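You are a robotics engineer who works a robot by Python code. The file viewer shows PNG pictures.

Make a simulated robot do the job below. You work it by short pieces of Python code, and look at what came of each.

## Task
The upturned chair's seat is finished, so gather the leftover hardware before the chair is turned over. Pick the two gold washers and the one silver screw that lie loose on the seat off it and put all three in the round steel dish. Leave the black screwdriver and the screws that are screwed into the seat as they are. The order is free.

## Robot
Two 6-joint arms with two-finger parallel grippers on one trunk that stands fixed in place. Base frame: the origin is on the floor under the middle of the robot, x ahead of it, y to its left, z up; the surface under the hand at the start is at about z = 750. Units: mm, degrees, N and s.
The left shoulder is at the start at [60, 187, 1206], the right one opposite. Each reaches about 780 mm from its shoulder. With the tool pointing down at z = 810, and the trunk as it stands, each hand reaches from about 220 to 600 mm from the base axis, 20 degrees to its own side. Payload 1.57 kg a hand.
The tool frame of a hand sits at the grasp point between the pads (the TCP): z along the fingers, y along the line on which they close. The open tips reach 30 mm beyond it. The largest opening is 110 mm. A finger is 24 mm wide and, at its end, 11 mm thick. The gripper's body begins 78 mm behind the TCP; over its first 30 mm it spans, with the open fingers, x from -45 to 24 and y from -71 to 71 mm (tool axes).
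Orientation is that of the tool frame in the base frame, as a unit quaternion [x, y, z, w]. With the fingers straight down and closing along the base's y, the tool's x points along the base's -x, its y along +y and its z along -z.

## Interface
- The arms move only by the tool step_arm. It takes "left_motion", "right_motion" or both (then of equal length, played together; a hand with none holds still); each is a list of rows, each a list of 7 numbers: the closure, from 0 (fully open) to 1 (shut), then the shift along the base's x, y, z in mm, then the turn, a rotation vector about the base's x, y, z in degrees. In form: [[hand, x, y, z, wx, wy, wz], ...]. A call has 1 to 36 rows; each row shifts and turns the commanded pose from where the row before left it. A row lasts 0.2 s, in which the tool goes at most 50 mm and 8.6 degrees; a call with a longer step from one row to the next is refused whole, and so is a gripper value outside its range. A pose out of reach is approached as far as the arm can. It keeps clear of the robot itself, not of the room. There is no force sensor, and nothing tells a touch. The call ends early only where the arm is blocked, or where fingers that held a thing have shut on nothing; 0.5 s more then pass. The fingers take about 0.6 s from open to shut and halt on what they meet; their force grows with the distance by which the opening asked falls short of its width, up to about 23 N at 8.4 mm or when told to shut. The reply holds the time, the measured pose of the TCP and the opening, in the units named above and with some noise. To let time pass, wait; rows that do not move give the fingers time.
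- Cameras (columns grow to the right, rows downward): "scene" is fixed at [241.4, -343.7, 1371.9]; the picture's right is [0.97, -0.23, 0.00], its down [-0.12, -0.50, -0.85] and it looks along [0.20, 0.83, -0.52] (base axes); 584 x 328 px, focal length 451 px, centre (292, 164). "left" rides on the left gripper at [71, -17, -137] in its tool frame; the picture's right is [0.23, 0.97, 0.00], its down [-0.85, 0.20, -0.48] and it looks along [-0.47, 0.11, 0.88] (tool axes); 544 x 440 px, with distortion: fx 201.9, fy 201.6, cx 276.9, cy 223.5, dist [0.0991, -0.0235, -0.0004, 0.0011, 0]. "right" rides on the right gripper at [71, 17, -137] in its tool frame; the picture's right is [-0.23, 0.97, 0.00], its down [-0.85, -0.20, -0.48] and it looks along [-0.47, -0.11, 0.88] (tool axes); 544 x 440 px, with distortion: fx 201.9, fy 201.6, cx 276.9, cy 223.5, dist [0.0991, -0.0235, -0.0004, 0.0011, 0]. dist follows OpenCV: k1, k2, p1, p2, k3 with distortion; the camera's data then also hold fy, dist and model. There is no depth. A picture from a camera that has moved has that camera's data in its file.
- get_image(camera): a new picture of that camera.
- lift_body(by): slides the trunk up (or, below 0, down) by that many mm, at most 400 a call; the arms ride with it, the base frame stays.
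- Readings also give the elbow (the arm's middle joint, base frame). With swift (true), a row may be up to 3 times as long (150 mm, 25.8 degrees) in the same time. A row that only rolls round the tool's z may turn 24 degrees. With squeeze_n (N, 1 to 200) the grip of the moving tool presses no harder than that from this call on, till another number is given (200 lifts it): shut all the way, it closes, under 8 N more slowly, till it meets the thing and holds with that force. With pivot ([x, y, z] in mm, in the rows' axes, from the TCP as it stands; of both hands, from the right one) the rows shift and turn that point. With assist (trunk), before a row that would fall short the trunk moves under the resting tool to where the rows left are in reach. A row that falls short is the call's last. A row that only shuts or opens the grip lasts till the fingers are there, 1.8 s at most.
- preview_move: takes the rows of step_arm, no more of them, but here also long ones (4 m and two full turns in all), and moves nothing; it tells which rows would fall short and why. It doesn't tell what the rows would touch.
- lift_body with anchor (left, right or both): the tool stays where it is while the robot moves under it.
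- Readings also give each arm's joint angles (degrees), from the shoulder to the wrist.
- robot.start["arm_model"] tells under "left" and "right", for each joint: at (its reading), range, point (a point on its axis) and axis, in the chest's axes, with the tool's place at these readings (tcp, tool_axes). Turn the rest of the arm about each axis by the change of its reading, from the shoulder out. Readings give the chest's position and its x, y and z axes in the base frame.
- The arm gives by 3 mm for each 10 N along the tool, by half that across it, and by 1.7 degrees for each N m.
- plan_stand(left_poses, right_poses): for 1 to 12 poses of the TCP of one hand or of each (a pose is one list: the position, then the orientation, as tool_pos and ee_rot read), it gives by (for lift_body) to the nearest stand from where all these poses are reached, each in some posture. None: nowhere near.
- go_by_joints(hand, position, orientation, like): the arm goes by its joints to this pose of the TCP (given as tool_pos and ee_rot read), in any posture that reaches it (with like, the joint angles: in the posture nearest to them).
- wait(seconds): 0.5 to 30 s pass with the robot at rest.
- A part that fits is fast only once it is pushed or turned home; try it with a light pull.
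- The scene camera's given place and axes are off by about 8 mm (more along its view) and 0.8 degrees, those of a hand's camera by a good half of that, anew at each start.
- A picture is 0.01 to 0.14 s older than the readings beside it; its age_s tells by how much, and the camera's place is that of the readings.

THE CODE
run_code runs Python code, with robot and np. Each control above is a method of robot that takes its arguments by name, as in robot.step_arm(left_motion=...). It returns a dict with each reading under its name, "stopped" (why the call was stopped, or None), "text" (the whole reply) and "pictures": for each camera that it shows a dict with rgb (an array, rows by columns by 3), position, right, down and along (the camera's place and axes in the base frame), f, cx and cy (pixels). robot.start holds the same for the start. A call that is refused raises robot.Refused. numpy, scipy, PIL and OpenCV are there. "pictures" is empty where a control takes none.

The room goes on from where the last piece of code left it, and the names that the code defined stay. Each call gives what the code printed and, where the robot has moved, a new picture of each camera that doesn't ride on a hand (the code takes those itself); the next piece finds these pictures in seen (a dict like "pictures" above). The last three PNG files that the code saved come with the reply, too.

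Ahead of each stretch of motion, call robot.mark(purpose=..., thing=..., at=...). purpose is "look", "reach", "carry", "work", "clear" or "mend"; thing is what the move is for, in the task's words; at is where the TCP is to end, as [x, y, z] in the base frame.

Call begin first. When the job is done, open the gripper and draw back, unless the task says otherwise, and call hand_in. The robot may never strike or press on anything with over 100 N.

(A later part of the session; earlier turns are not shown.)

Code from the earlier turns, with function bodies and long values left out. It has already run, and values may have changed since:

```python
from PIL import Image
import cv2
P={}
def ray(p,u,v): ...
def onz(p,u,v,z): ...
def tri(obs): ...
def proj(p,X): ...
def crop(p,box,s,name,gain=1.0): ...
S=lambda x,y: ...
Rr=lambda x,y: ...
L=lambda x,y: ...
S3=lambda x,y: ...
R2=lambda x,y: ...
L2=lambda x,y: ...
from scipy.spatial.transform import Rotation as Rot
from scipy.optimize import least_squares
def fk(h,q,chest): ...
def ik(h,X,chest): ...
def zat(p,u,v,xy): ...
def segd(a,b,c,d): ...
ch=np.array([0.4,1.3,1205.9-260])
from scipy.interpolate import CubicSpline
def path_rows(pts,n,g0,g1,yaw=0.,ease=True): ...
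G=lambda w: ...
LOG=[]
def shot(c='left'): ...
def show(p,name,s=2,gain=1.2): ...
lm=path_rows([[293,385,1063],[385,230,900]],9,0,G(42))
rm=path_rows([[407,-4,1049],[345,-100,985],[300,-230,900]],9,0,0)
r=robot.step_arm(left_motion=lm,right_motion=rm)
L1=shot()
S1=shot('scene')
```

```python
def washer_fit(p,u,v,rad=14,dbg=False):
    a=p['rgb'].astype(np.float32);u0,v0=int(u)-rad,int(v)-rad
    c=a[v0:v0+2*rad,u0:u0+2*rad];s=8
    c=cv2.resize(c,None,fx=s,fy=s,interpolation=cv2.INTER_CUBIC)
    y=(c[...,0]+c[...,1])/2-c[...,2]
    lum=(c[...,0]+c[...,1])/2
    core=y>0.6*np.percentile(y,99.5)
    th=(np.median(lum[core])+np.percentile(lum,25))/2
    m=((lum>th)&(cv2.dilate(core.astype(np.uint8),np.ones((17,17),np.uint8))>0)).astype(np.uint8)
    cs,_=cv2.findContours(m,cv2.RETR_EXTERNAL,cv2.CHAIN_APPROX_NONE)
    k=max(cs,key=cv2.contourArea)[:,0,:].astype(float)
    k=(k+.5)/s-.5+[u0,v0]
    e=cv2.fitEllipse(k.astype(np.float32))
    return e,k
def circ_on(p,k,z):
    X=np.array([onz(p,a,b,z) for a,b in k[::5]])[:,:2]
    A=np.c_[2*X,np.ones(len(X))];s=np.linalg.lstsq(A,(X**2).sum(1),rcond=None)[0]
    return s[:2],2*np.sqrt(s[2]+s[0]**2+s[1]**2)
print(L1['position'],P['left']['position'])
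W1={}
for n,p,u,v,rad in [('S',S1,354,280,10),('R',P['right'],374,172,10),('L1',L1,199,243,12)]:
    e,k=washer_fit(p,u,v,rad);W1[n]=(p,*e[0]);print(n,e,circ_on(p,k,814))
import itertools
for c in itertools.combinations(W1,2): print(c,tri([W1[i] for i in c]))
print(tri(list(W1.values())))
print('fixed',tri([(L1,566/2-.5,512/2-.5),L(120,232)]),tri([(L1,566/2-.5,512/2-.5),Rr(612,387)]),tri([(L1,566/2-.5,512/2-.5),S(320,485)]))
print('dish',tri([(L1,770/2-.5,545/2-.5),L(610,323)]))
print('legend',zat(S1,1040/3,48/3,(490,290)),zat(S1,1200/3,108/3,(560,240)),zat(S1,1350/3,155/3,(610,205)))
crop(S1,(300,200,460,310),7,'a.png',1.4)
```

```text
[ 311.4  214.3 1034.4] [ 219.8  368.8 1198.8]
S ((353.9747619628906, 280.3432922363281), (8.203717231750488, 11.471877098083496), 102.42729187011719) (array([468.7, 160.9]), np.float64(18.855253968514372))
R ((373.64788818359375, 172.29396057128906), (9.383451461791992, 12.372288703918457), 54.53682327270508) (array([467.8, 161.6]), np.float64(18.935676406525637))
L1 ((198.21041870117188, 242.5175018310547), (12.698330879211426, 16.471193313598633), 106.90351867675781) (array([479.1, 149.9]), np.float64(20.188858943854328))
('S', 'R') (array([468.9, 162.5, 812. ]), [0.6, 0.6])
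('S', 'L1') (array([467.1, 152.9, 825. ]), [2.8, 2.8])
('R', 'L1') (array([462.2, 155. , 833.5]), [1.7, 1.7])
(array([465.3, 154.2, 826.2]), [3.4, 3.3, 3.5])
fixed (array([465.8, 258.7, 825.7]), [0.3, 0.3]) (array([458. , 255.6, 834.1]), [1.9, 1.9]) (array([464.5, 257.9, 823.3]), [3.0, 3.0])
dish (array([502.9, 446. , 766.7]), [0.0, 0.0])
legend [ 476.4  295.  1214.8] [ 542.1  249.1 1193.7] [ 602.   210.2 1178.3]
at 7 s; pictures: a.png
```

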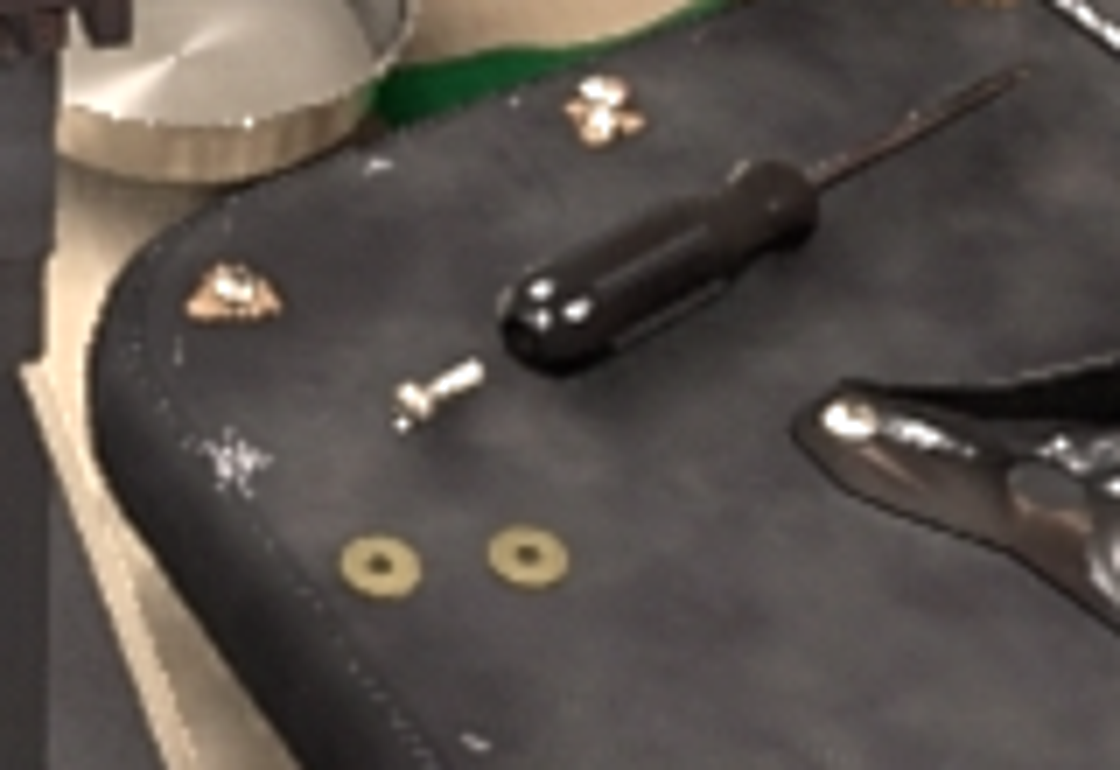

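```python
cur=np.array(r['left_tool_pos'])
robot.mark(purpose='reach',thing='gold washer',at=[465,155,882])
r=robot.step_arm(left_motion=path_rows([cur,[465,155,882]],6,G(42),G(42)));print(r['text']);LOG.append(r)
L2p=shot();S2=shot('scene');print(L2p['position'])
show(L2p,'a.png');crop(L2p,(200,130,380,270),6,'b.png',1.4)
```

```text
time_s: 8.9
left_tool_pos: [465.9, 152.5, 883.6]
left_ee_rot: [-0.001, 1.0, -0.001, 0.0]
left_width: 41.9
left_joint angles: [-4.9, 27.0, 0.0, 83.9, 0.0, 69.1, 5.1]
left_elbow: [219.7, 172.8, 1185.6]
right_tool_pos: [300.8, -228.2, 898.7]
right_ee_rot: [0.0, 1.0, 0.0, -0.001]
right_width: 110.0
right_joint angles: [9.7, -5.3, 0.0, 123.9, -0.1, 61.4, -9.6]
right_elbow: [66.8, -189.3, 1230.7]
left joints allow a turn about the tool's z of: [170.0, -160.0]
trunk travel left (down, up): [-474.0, 516.0]
chest position: [0.9, -0.1, 946.0]
chest axes: [[1.0, 0.0, -0.0009], [0.0, 1.0, 0.0002], [0.0009, -0.0002, 1.0]]
[ 393.8  135.3 1020.7]
at 9 s; pictures: scene, a.png, b.png
```

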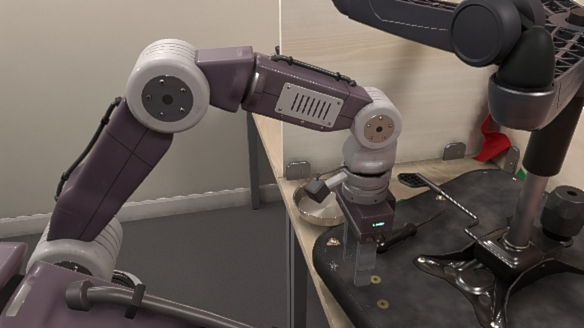

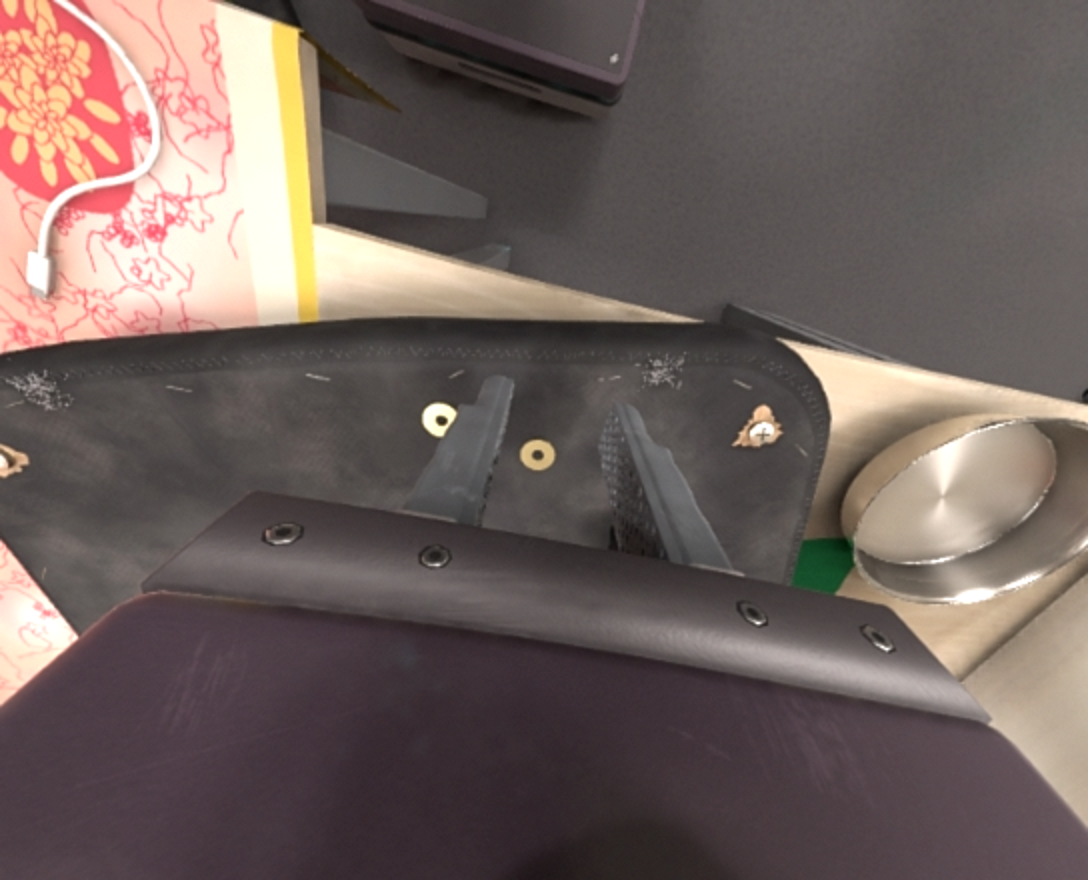

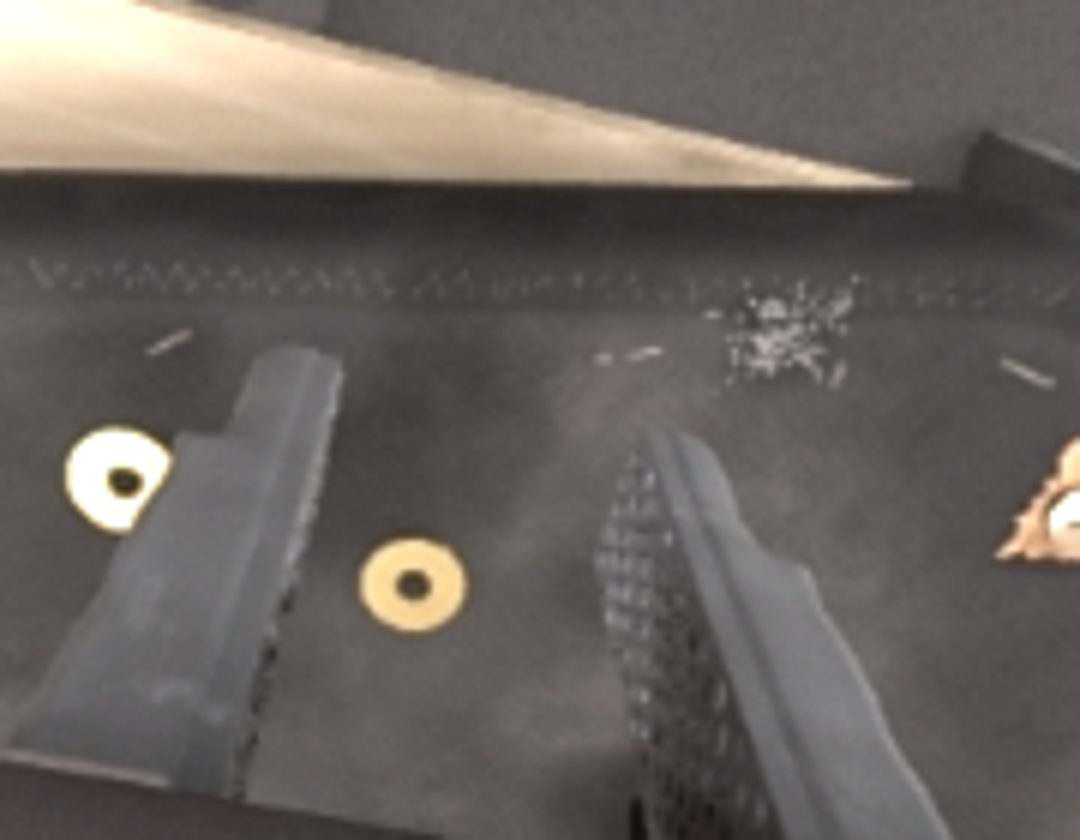

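```python
L2b=shot();S2b=shot('scene')
crop(S2b,(300,210,460,328),7,'a.png',1.4)
crop(L2b,(195,180,295,250),10,'b.png',1.0)
crop(L1,(120,210,320,280),6,'c.png',1.3)
print(L2b['position'])
for n,p,u,v,rad in [('S w1',S2b,383,303,10),('S w1',S2,383,303,10),('S w2',S1,375,279,10),('L w2',L2b,268,227,14),('L w2',L2p,268,227,14)]:
    e,k=washer_fit(p,u,v,rad);print(n,e,circ_on(p,k,825))
print('fixed',tri([(L1,566/2-.5,512/2-.5),(L2p,763/2-.5,433/2-.5)]))
print('dish',tri([(L1,770/2-.5,545/2-.5),(L2p,944/2-.5,496/2-.5)]),tri([L(610,323),(L2p,944/2-.5,496/2-.5)]))
print('w1',onz(L2p,200+124/6-.5,130+481/6-.5,825))
```

```text
[ 393.8  135.3 1020.7]
S w1 ((382.5622253417969, 303.6142272949219), (8.793527603149414, 12.070012092590332), 106.47821807861328) (array([490.4,  94.6]), np.float64(18.005542527447258))
S w1 ((382.562255859375, 303.62060546875), (8.767600059509277, 12.028350830078125), 106.30972290039062) (array([490.4,  94.6]), np.float64(17.936957349361347))
S w2 ((374.9578552246094, 278.9798889160156), (7.825993061065674, 11.337911605834961), 100.53263854980469) (array([498.9, 145.8]), np.float64(18.05083856772656))
L w2 ((268.3504943847656, 227.00791931152344), (15.02108383178711, 17.26949119567871), 92.58575439453125) (array([504.1, 151.7]), np.float64(19.24884783615351))
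L w2 ((268.35919189453125, 227.00819396972656), (15.016294479370117, 17.252899169921875), 92.3326187133789) (array([504.1, 151.7]), np.float64(19.24131501039439))
fixed (array([459. , 256.8, 836.4]), [0.6, 0.6])
dish (array([502.3, 445.2, 767.9]), [0.2, 0.2]) (array([502.5, 445.9, 767.5]), [0.2, 0.2])
w1 [494.9  97.8 825. ]
at 9 s; pictures: a.png, b.png, c.png
```

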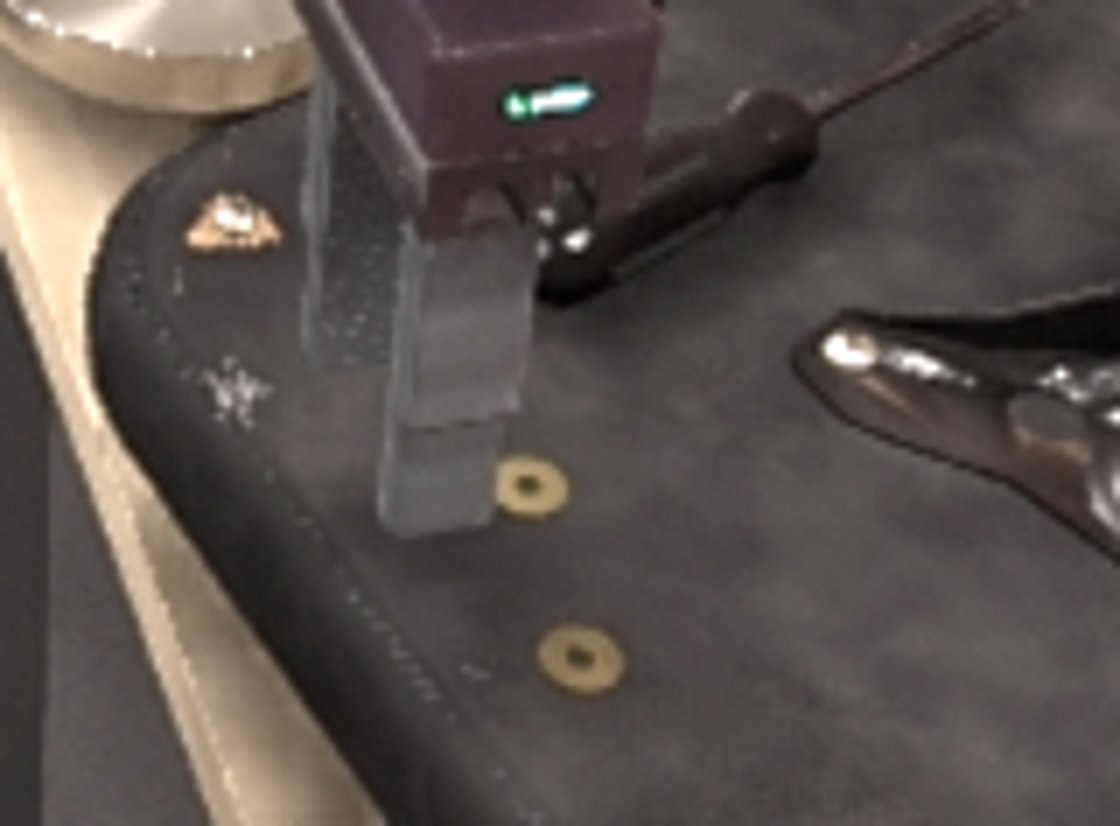

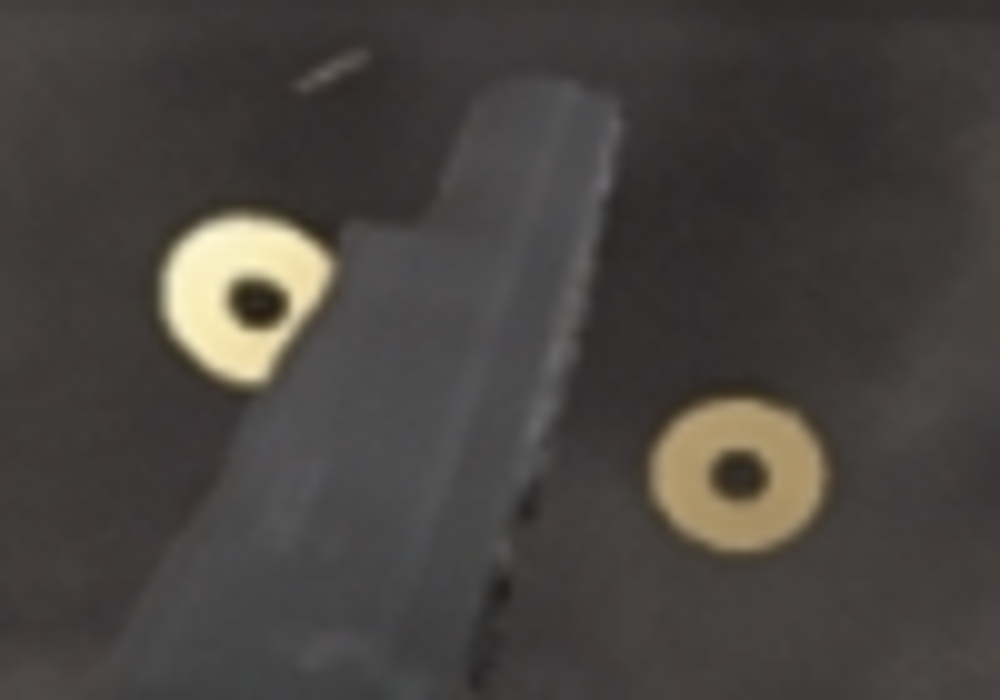

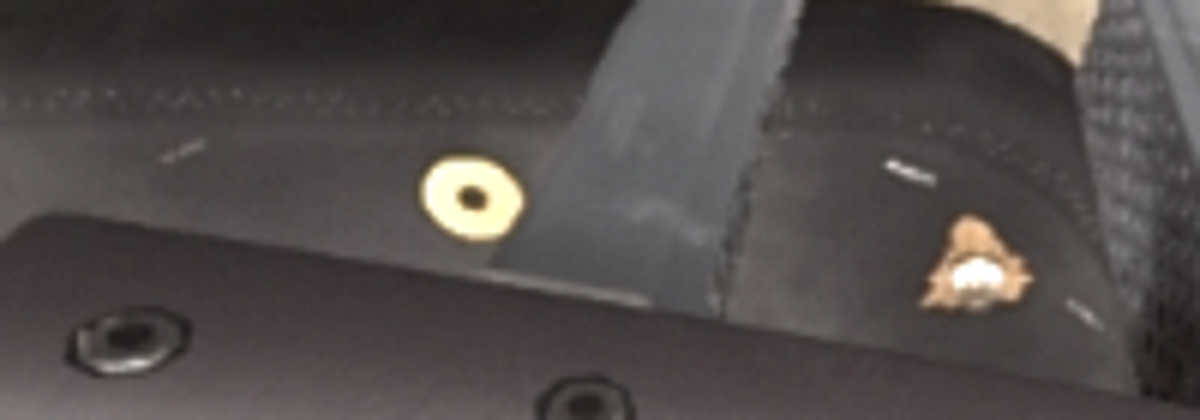

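```python
def blob(p,u,v,ru=8,rv=5):
    a=p['rgb'].astype(float).mean(2);u0,v0=int(round(u)),int(round(v))
    c=a[v0-rv:v0+rv+1,u0-ru:u0+ru+1];c=c-np.median(c);w=np.clip(c-0.25*c.max(),0,0.4*c.max())
    yy,xx=np.mgrid[-rv:rv+1,-ru:ru+1]
    return p,u0+(w*xx).sum()/w.sum(),v0+(w*yy).sum()/w.sum()
ST=[((271,238),(371,192)),((150,235),(228,186.5)),((90,236.5),(158,188)),((30,241.5),(88.5,193.5)),((300,261.7),(400,224.5))]
for a,b in ST:
    A=blob(L1,*a,6,3);B=blob(L2p,*b,7,4);print(np.array(A[1:]),np.array(B[1:]),tri([A,B]))
tcp=np.array(r['left_tool_pos']);Rt=Rot.from_quat(r['left_ee_rot'])
from PIL import ImageDraw
def overlay(p,box,s,pts,name,gain=1.5):
    crop(p,box,s,name,gain);im=Image.open(name);d=ImageDraw.Draw(im)
    for u,v in proj(p,np.array(pts)):
        x,y=(u+.5-box[0])*s,(v+.5-box[1])*s;d.ellipse([x-3,y-3,x+3,y+3],fill='red')
    im.save(name)
def tips(r):
    tcp=np.array(r['left_tool_pos']);Rt=Rot.from_quat(r['left_ee_rot']);w=r['left_width']/2
    return [tcp+Rt.apply([x,y,z]) for x in(-12,12) for y in(-w-11,-w,w,w+11) for z in (30,)]+[tcp+Rt.apply([12,y,z]) for y in(-w,w) for z in (15,0,-15,-30)]
overlay(L2b,(220,170,350,270),9,tips(r),'a.png')
overlay(S2b,(330,230,400,310),12,tips(r),'b.png')
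```

```text
[271.1 238.2] [370.9 191.8] (array([438.8, 237.8, 833.9]), [0.1, 0.1])
[150.3 234.5] [227.8 186.5] (array([464.4, 104.1, 833.9]), [0.1, 0.1])
[ 90.5 236.5] [158.2 188.1] (array([482.7,  41.1, 831.4]), [0.3, 0.3])
[ 29.5 241.6] [ 88.6 193.9] (array([502.6, -18.5, 832.8]), [0.2, 0.2])
[300.1 261.7] [401.  225.4] (array([464.5, 281. , 835.3]), [1.0, 1.0])
at 9 s; pictures: a.png, b.png
```

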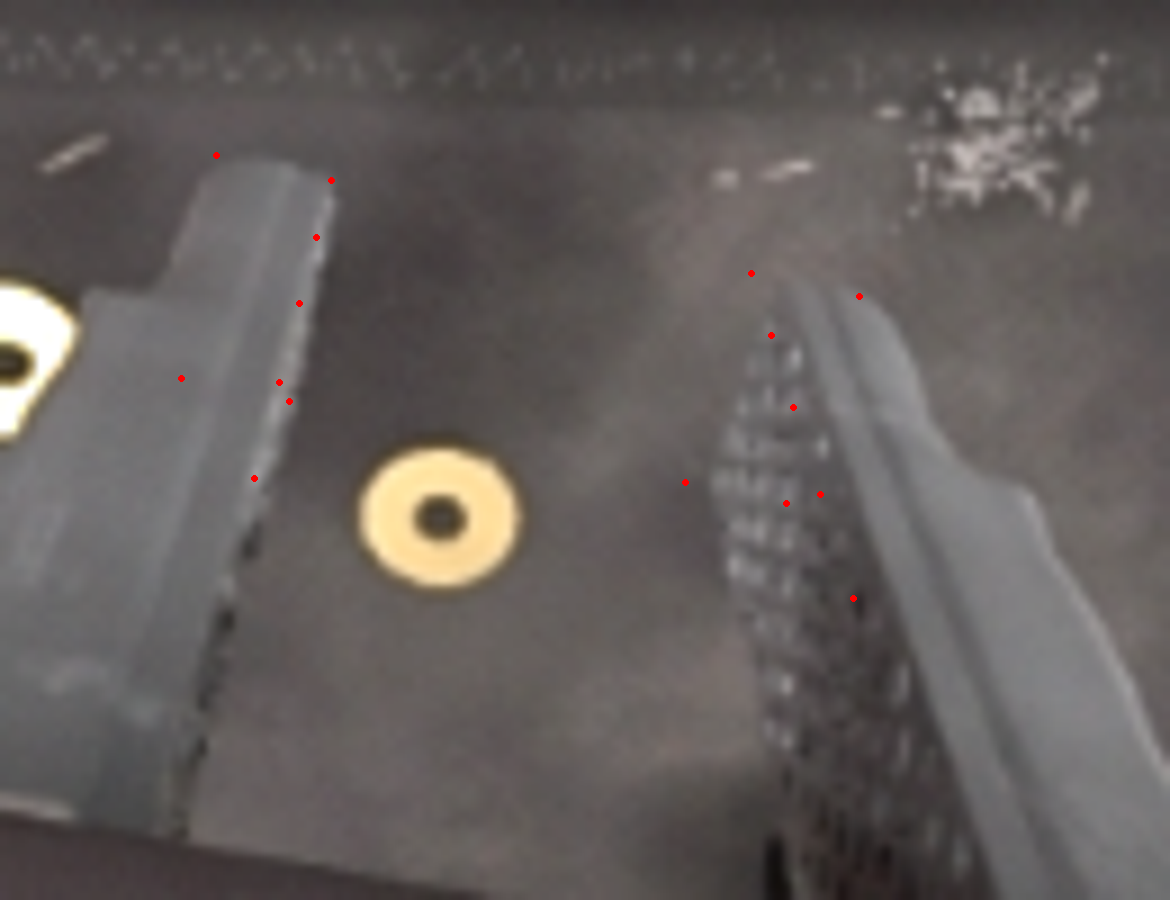

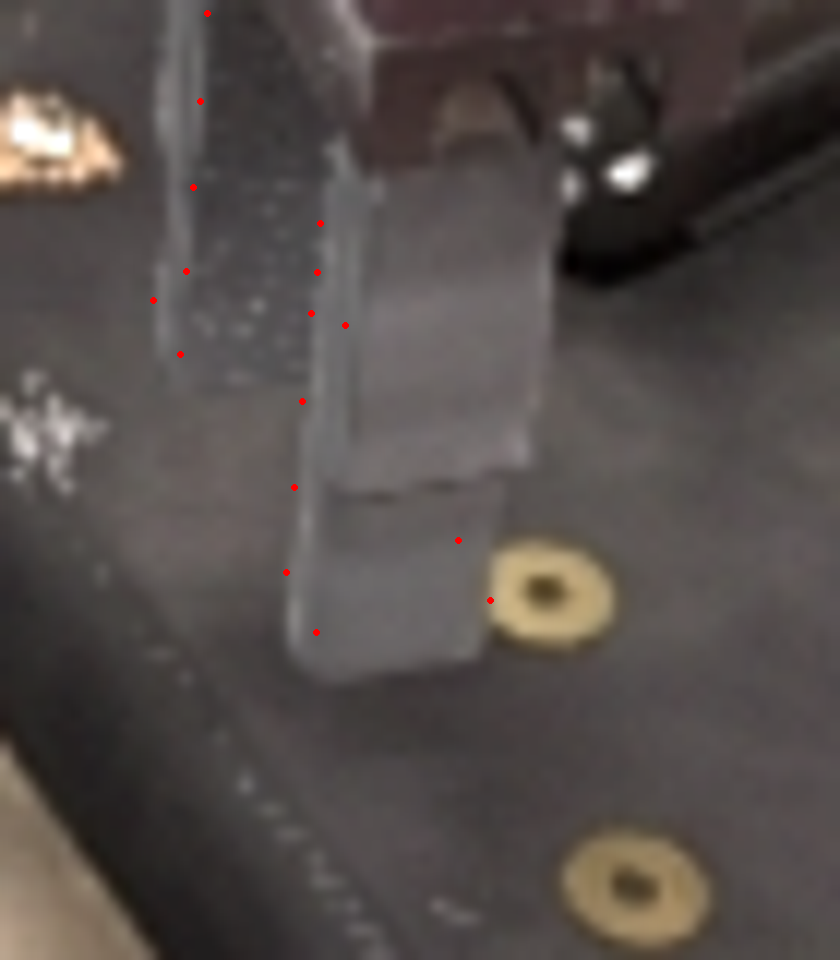

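```python
for dv in (3,3.6,4.3):
  for dl in (0,-1):
    print(dv,dl,tri([(S1,374.96,278.98-dv),(L2b,268.36-1.5,227.0-dl)]),tri([(S2b,382.56,303.6-dv),(L2b,220.2-1.5,209.7-dl)]))
e,k=washer_fit(L2b,268,227,14)
for z in (830,833,835,837): print(z,circ_on(L2b,k-[1.5,0],z))
print(onz(L2b,220.2-1.5,209.7,834))
```

```text
3 0 (array([501.2, 149.7, 828.2]), [1.1, 1.1]) (array([492. ,  97.2, 829.1]), [1.0, 1.0])
3 -1 (array([501.7, 149.8, 828.4]), [1.7, 1.7]) (array([492.5,  97.3, 829.3]), [1.5, 1.5])
3.6 0 (array([500.8, 149.6, 829.5]), [0.8, 0.8]) (array([491.7,  97.3, 830.2]), [0.8, 0.8])
3.6 -1 (array([501.3, 149.8, 829.7]), [1.4, 1.4]) (array([492.2,  97.5, 830.3]), [1.3, 1.3])
4.3 0 (array([500.3, 149.5, 831. ]), [0.5, 0.5]) (array([491.4,  97.6, 831.3]), [0.5, 0.5])
4.3 -1 (array([500.8, 149.7, 831.2]), [1.1, 1.1]) (array([491.9,  97.7, 831.4]), [1.0, 1.0])
830 (array([501.7, 149.7]), np.float64(18.755261263740366))
833 (array([500. , 149.5]), np.float64(18.460212581039542))
835 (array([498.8, 149.3]), np.float64(18.263513459234098))
837 (array([497.7, 149.2]), np.float64(18.066814337453238))
[490.6  98.1 834. ]
at 9 s; pictures: none, as the robot has not moved
```

```python
def st(r): print(r['stopped'],r['time_s'],r['left_tool_pos'],r['left_ee_rot'],r['left_width'],r['left_joint angles'],r['chest position'])
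robot.mark(purpose='reach',thing='gold washer',at=[500,149.5,862])
r=robot.step_arm(left_motion=path_rows([[0,0,0],[24,-2.2,-5],[34,-3,-14]],4,G(42),G(32)));st(r);LOG.append(r)
L3=shot();S3p=shot('scene');print(L3['position'])
e3,k3=washer_fit(L3,273,208,16);print(e3)
print(tri([(L2b,268.36-1.5,227.0),(L3,e3[0][0]-1.5,e3[0][1])]))
for z in (830,833,835,837): print(z,circ_on(L3,k3-[1.5,0],z))
overlay(L3,(220,170,350,270),9,tips(r),'a.png')
overlay(S3p,(340,230,410,310),12,tips(r),'b.png')
```

```text
None 10.1 [500.1, 148.9, 870.2] [-0.001, 1.0, -0.001, -0.002] 32.0 [-5.0, 35.0, 0.0, 73.2, 0.0, 71.8, 5.1] [1.3, 0.2, 945.6]
[ 428.5  132.8 1005.8]
((279.2715759277344, 203.90072631835938), (18.38672637939453, 19.287338256835938), 84.22894287109375)
(array([497.1, 149.5, 837.9]), [0.4, 0.4])
830 (array([500.7, 150.7]), np.float64(18.394662976262815))
833 (array([499.4, 150.4]), np.float64(18.080760877682607))
835 (array([498.6, 150.2]), np.float64(17.871492811967194))
837 (array([497.8, 150. ]), np.float64(17.662224746279172))
at 10 s; pictures: scene, a.png, b.png
```

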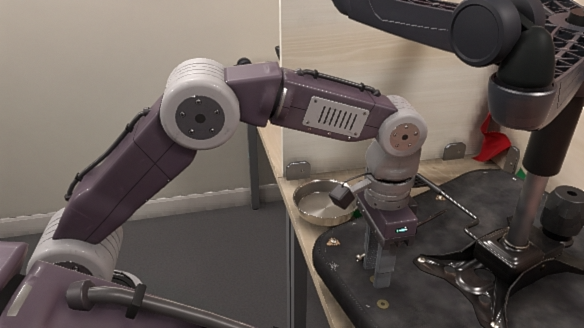

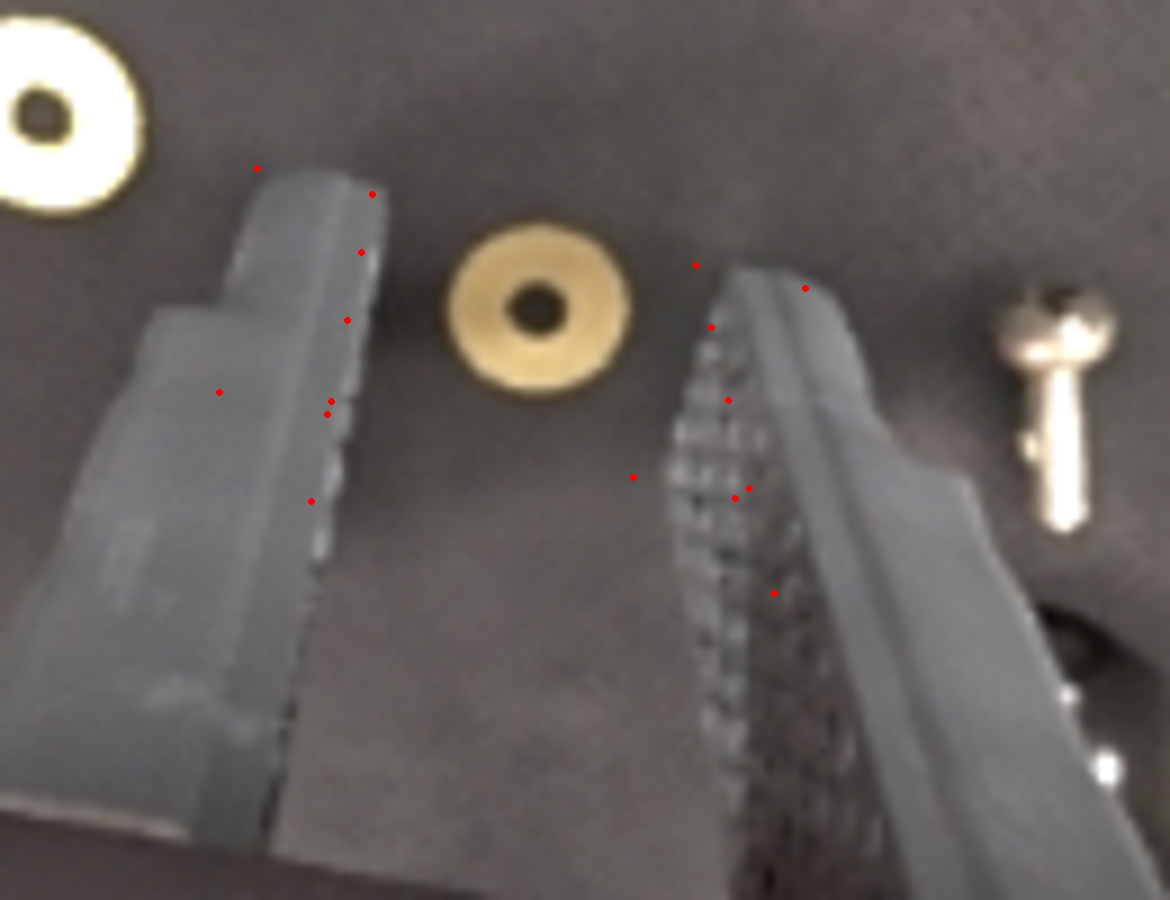

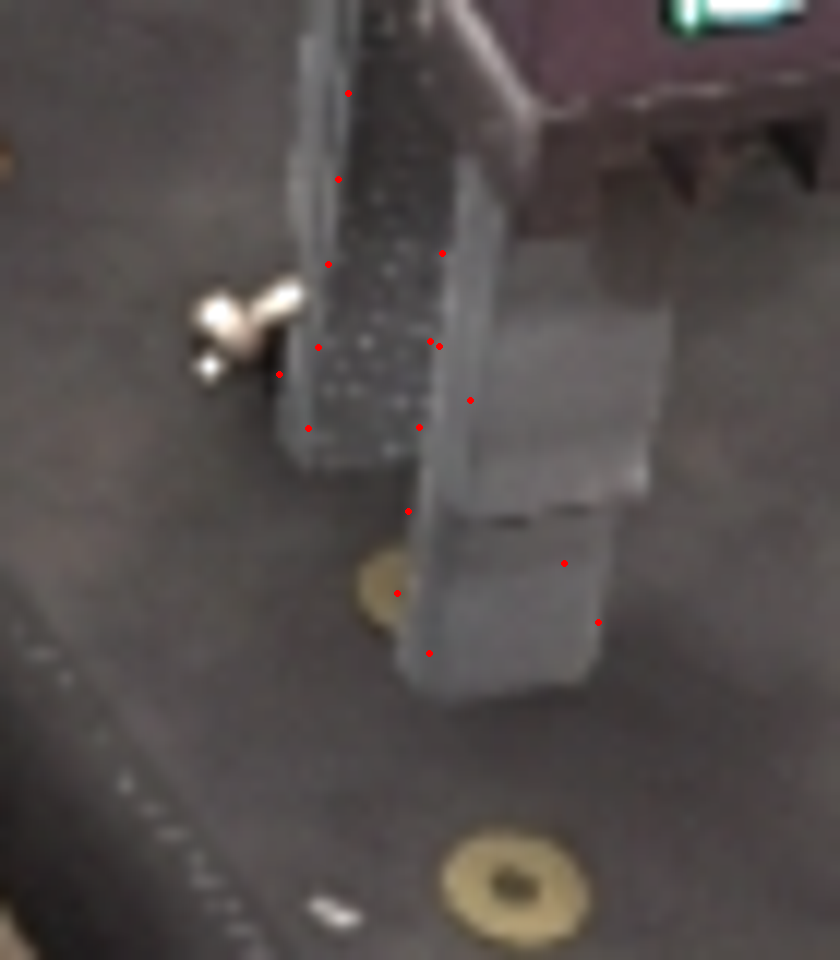

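```python
def dz(d,g,n=1,dx=0,dy=0):
    global r
    r=robot.step_arm(left_motion=[[g,dx/n,dy/n,d/n,0,0,0]]*n);st(r);LOG.append(r);return r
dz(-8,G(32),3,dx=-0.5,dy=0.5)
L4=shot();print(L4['position'])
for p in (L3,L4):
    e,k=washer_fit(p,280,205,14);e2,k2=washer_fit(p,224,183,15);print(e,e2,np.linalg.norm(np.subtract(e[0],e2[0])))
    print(circ_on(p,k-[2,0],834),circ_on(p,k2-[2,0],834))
overlay(L4,(200,160,350,270),8,tips(r),'a.png')
```

```text
None 11.1 [498.9, 150.1, 862.0] [-0.001, 1.0, -0.001, 0.0] 32.0 [-4.9, 35.2, 0.0, 74.7, 0.0, 70.0, 5.0] [1.1, 0.1, 945.6]
[ 427.4  131.7 1000.1]
((279.37982177734375, 203.89976501464844), (18.298635482788086, 19.588294982910156), 85.68402862548828) ((224.99098205566406, 182.54031372070312), (19.050518035888672, 21.016067504882812), 156.73910522460938) 58.43262826408704
(array([499.1, 149.9]), np.float64(18.07767389087529)) (array([490.6,  99.6]), np.float64(17.357743532351286))
((279.0381774902344, 207.69932556152344), (18.85615348815918, 20.087261199951172), 84.51236724853516) ((224.5080108642578, 185.84278869628906), (16.14862632751465, 21.362972259521484), 168.9289093017578) 58.74731718128171
(array([499.6, 148.7]), np.float64(18.244966230092555)) (array([490.7,  98.8]), np.float64(14.852319094168994))
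at 11 s; pictures: scene, a.png
```

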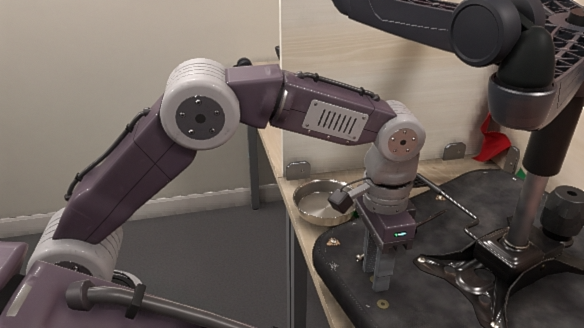

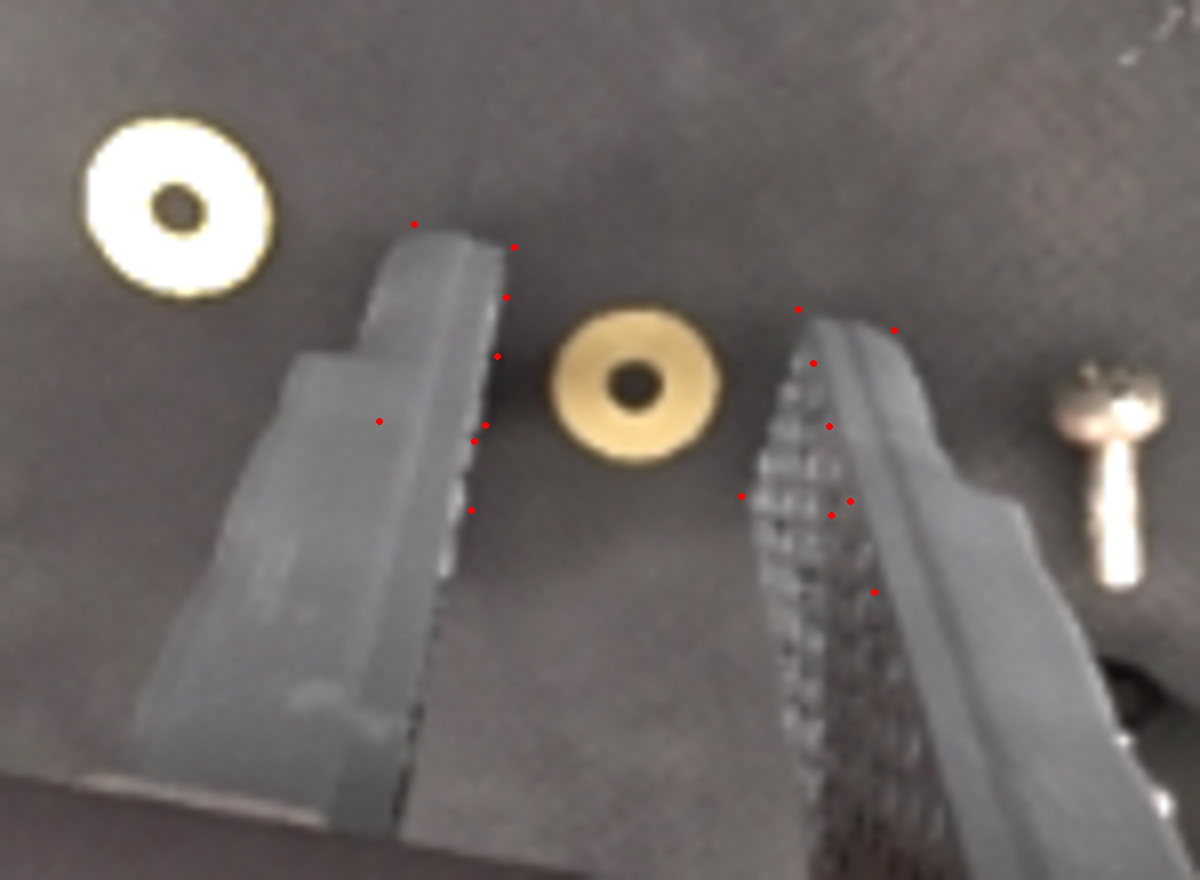

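```python
def seatmask(p):
    m=np.zeros(p['rgb'].shape[:2],np.uint8)
    poly=np.array([[505,-100],[480,0],[452,110],[432,200],[430,245],[455,290],[540,320],[600,300],[600,-100]],float)
    pp=np.concatenate([np.linspace(a,b,8) for a,b in zip(poly,np.roll(poly,-1,0))])
    cv2.fillPoly(m,[proj(p,np.c_[pp,np.full(len(pp),832)]).astype(np.int32)],255)
    cv2.fillPoly(m,[np.array([[0,345],[62,285],[120,236],[192,244],[228,194],[243,180],[274,182],[256,254],[285,258],[285,215],[296,190],[320,195],[342,222],[380,280],[455,292],[544,400],[544,440],[0,440]])],0)
    return m
def relmove(pa,pb,z=832):
    ga=cv2.GaussianBlur(cv2.cvtColor(pa['rgb'],cv2.COLOR_RGB2GRAY),(0,0),.8);gb=cv2.GaussianBlur(cv2.cvtColor(pb['rgb'],cv2.COLOR_RGB2GRAY),(0,0),.8)
    f=cv2.goodFeaturesToTrack(ga,40,0.003,8,mask=seatmask(pa))
    X=np.array([onz(pa,u,v,z) for u,v in f[:,0]])
    g0=proj(pb,X).astype(np.float32)[:,None]
    g,s,e=cv2.calcOpticalFlowPyrLK(ga,gb,f,g0.copy(),winSize=(13,13),maxLevel=1,flags=cv2.OPTFLOW_USE_INITIAL_FLOW)
    ok=s[:,0]>0
    def res(v):
        q=dict(pa);R=Rot.from_rotvec(np.radians(v[3:]));q['position']=pa['position']+v[:3]
        for k in('right','down','along'):q[k]=R.apply(pa[k])
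        return np.r_[(proj(q,X[ok])-g[ok,0]).ravel(),v[3:]*2]
    s=least_squares(res,np.zeros(6),loss='soft_l1',f_scale=.3)
    return s.x.round(2).tolist(),int(ok.sum()),round(float(np.median(abs(s.fun))),2)
print(relmove(L3,L4))
dz(-2.5,G(32),1)
L5=shot();print(L5['position']);print(relmove(L4,L5))
overlay(L5,(200,160,350,270),8,tips(r),'a.png')
```

```text
([-0.37, 1.86, -6.73, -0.58, 0.08, 0.01], 38, 0.48)
None 11.5 [498.8, 149.1, 859.5] [-0.001, 1.0, -0.001, -0.001] 32.0 [-4.9, 35.3, 0.0, 75.2, 0.0, 69.5, 5.0] [1.1, 0.1, 945.6]
[425.9 132.8 996.1]
([-0.8, 0.41, -2.02, -0.12, 0.02, -0.03], 38, 0.64)
at 12 s; pictures: scene, a.png
```

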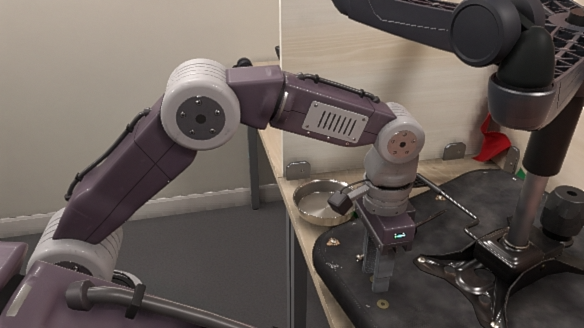

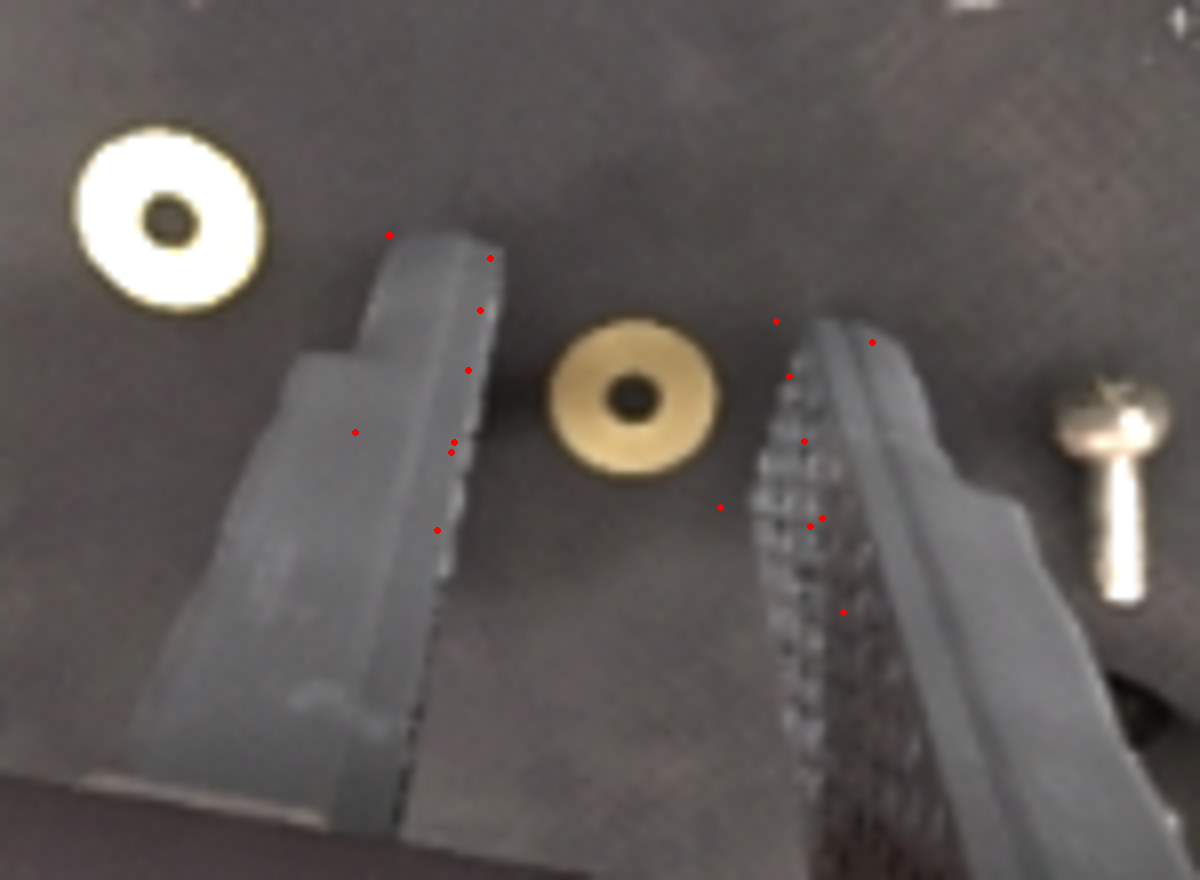

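```python
def hole(p,u,v,rad=5):
    a=p['rgb'].astype(float)[...,:2].mean(2)
    for i in range(4):
        c=cv2.getRectSubPix(a.astype(np.float32),(2*rad+1,2*rad+1),(float(u),float(v)))
        yy,xx=np.mgrid[-rad:rad+1,-rad:rad+1];m=(xx**2+yy**2<=rad**2+1)
        w=np.clip(0.7*np.percentile(c[m],85)+0.3*c[m].min()-c,0,None)*m
        u+=(w*xx).sum()/w.sum();v+=(w*yy).sum()/w.sum()
    return np.array([u,v])
dz(-2.5,G(32),1)
L6=shot();print(L6['position']);print(relmove(L5,L6))
for p,a,b in [(L3,(279,204),(224,183)),(L4,(279,208),(222,186)),(L5,(279,209),(221,187)),(L6,(279,210),(220,188))]:
    A=hole(p,*a);B=hole(p,*b);print(A.round(2).tolist(),B.round(2).tolist(),round(np.linalg.norm(A-B),2))
overlay(L6,(200,160,350,270),8,tips(r),'a.png')
```

```text
None 12.0 [498.8, 149.0, 859.1] [-0.001, 1.0, 0.0, 0.001] 32.1 [-4.9, 35.4, 0.0, 75.3, 0.0, 69.2, 5.1] [-0.5, 0.0, 945.9]
[425.6 131.6 995.8]
([-0.36, 0.05, -0.35, 0.02, -0.13, -0.03], 40, 0.13)
[279.25, 203.8] [224.22, 182.47] 59.02
[278.84, 207.61] [221.8, 185.66] 61.12
[278.63, 209.24] [220.71, 187.21] 61.96
[278.65, 209.2] [220.75, 187.15] 61.96
at 12 s; pictures: scene, a.png
```

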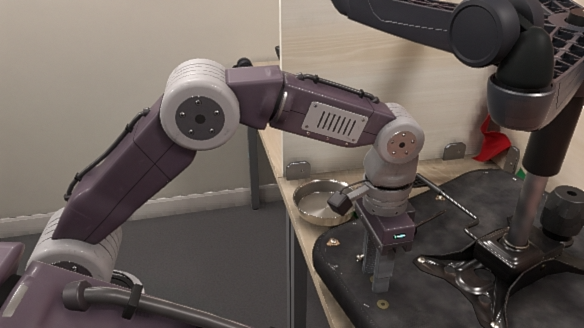

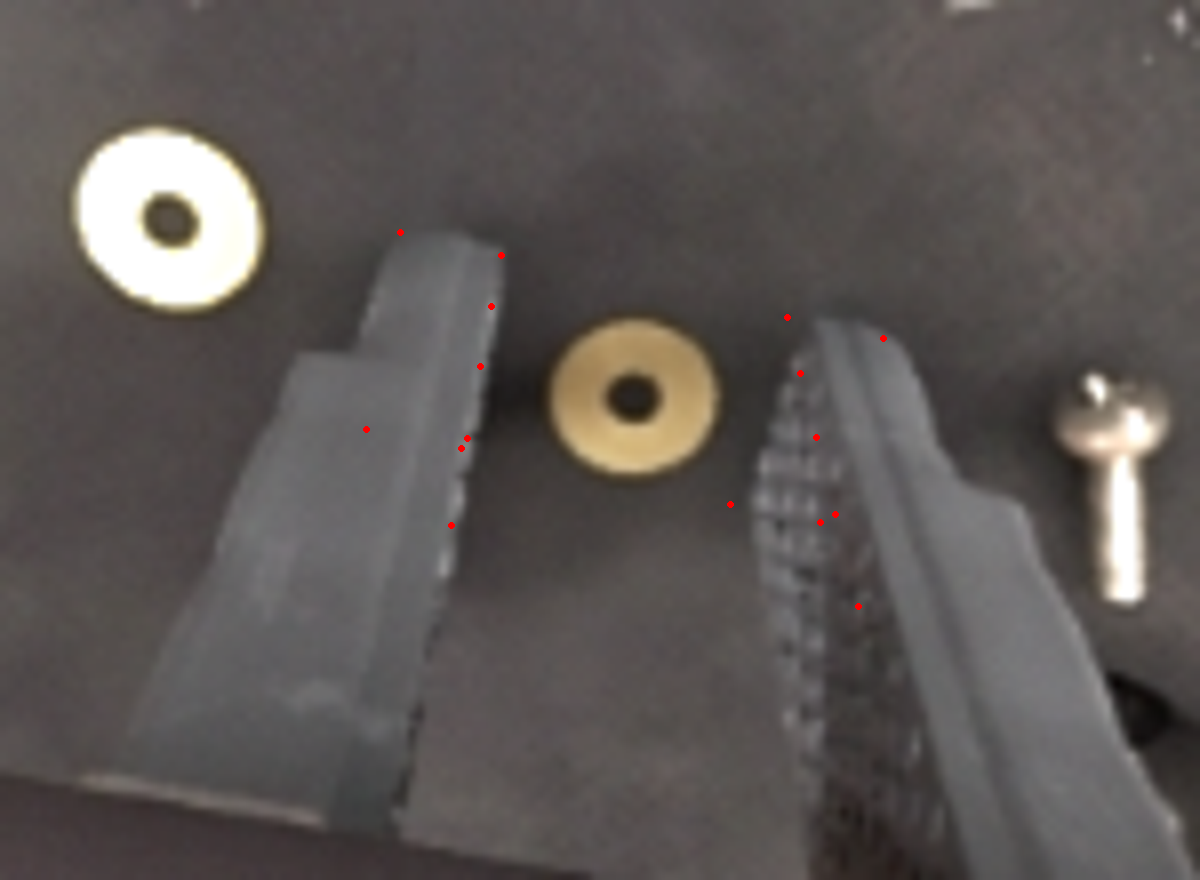

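```python
r=robot.step_arm(left_motion=[[1,0,0,1.5,0,0,0],[1,0,0,0,0,0,0],[1,0,0,0,0,0,0]],squeeze_n=12);st(r)
L7=shot();crop(L7,(200,160,350,270),8,'a.png',1.5)
```

```text
None 13.1 [499.2, 148.8, 859.2] [-0.001, 1.0, 0.0, 0.001] 17.2 [-5.0, 35.5, 0.0, 75.1, 0.0, 69.4, 5.1] [-0.2, 0.1, 945.8]
at 13 s; pictures: scene, a.png
```

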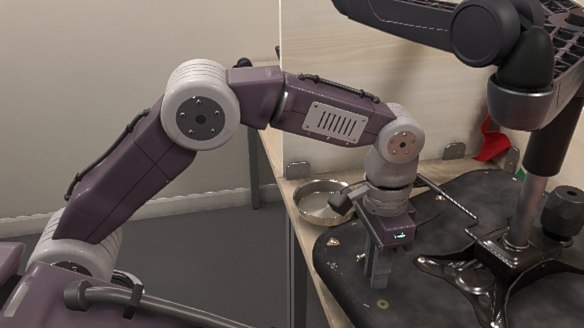

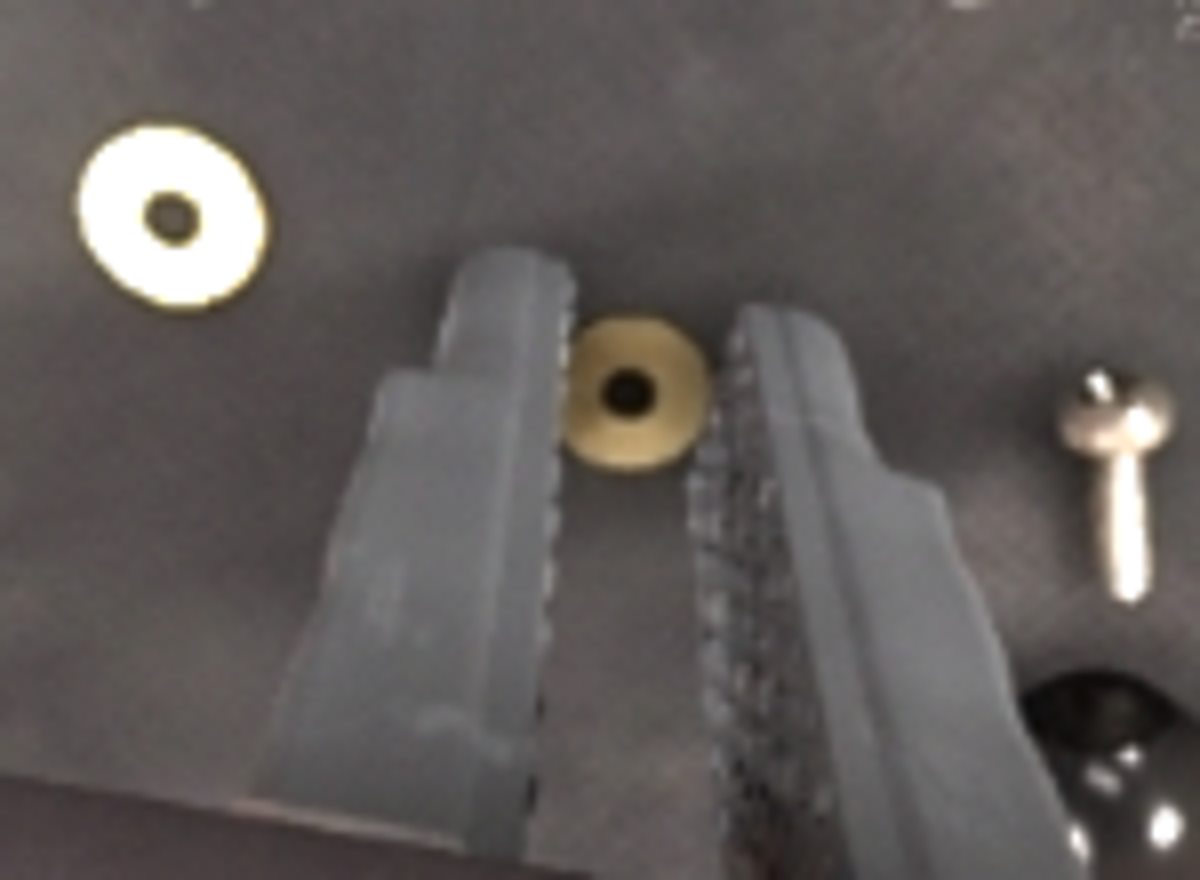

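```python
print('paddle',tri([(S1,1235/3,540/3-4),R2(1015,510)]))
def wp_rows(pts,g,yaws=None):
    pts=np.array(pts,float);D=np.diff(pts,axis=0);n=len(D)
    g=np.broadcast_to(g,(n,));Y=np.zeros(n) if yaws is None else np.diff(yaws)
    return [[float(g[i]),*map(float,D[i]),0.,0.,float(Y[i])] for i in range(n)]
pts=[[499,149,858],[499,149,862],[498,151,871],[494,166,879],[487,195,882],[481,232,882],[478,272,881],[480,312,879],[487,352,874],[496,388,865],[504,418,852],[509,439,836],[512,449,820],[512,452,807],[512,452,800]]
rows=wp_rows(pts,1.)
print(robot.preview_move(left_motion=rows)['text'])
robot.mark(purpose='carry',thing='gold washer',at=[512,452,798])
r=robot.step_arm(left_motion=rows);st(r)
L8=shot();S8=shot('scene');show(L8,'a.png',2,1.0);crop(S8,(260,60,480,328),4,'b.png',1.3)
```

```text
paddle (array([676.9, 382.6, 849.7]), [1.6, 1.6])
every row is in reach
None 16.9 [513.1, 452.3, 802.4] [-0.001, 1.0, 0.0, 0.0] 17.1 [30.3, 62.8, 0.0, 34.7, 0.0, 82.3, -30.2] [0.6, 0.9, 944.9]
at 17 s; pictures: scene, a.png, b.png
```

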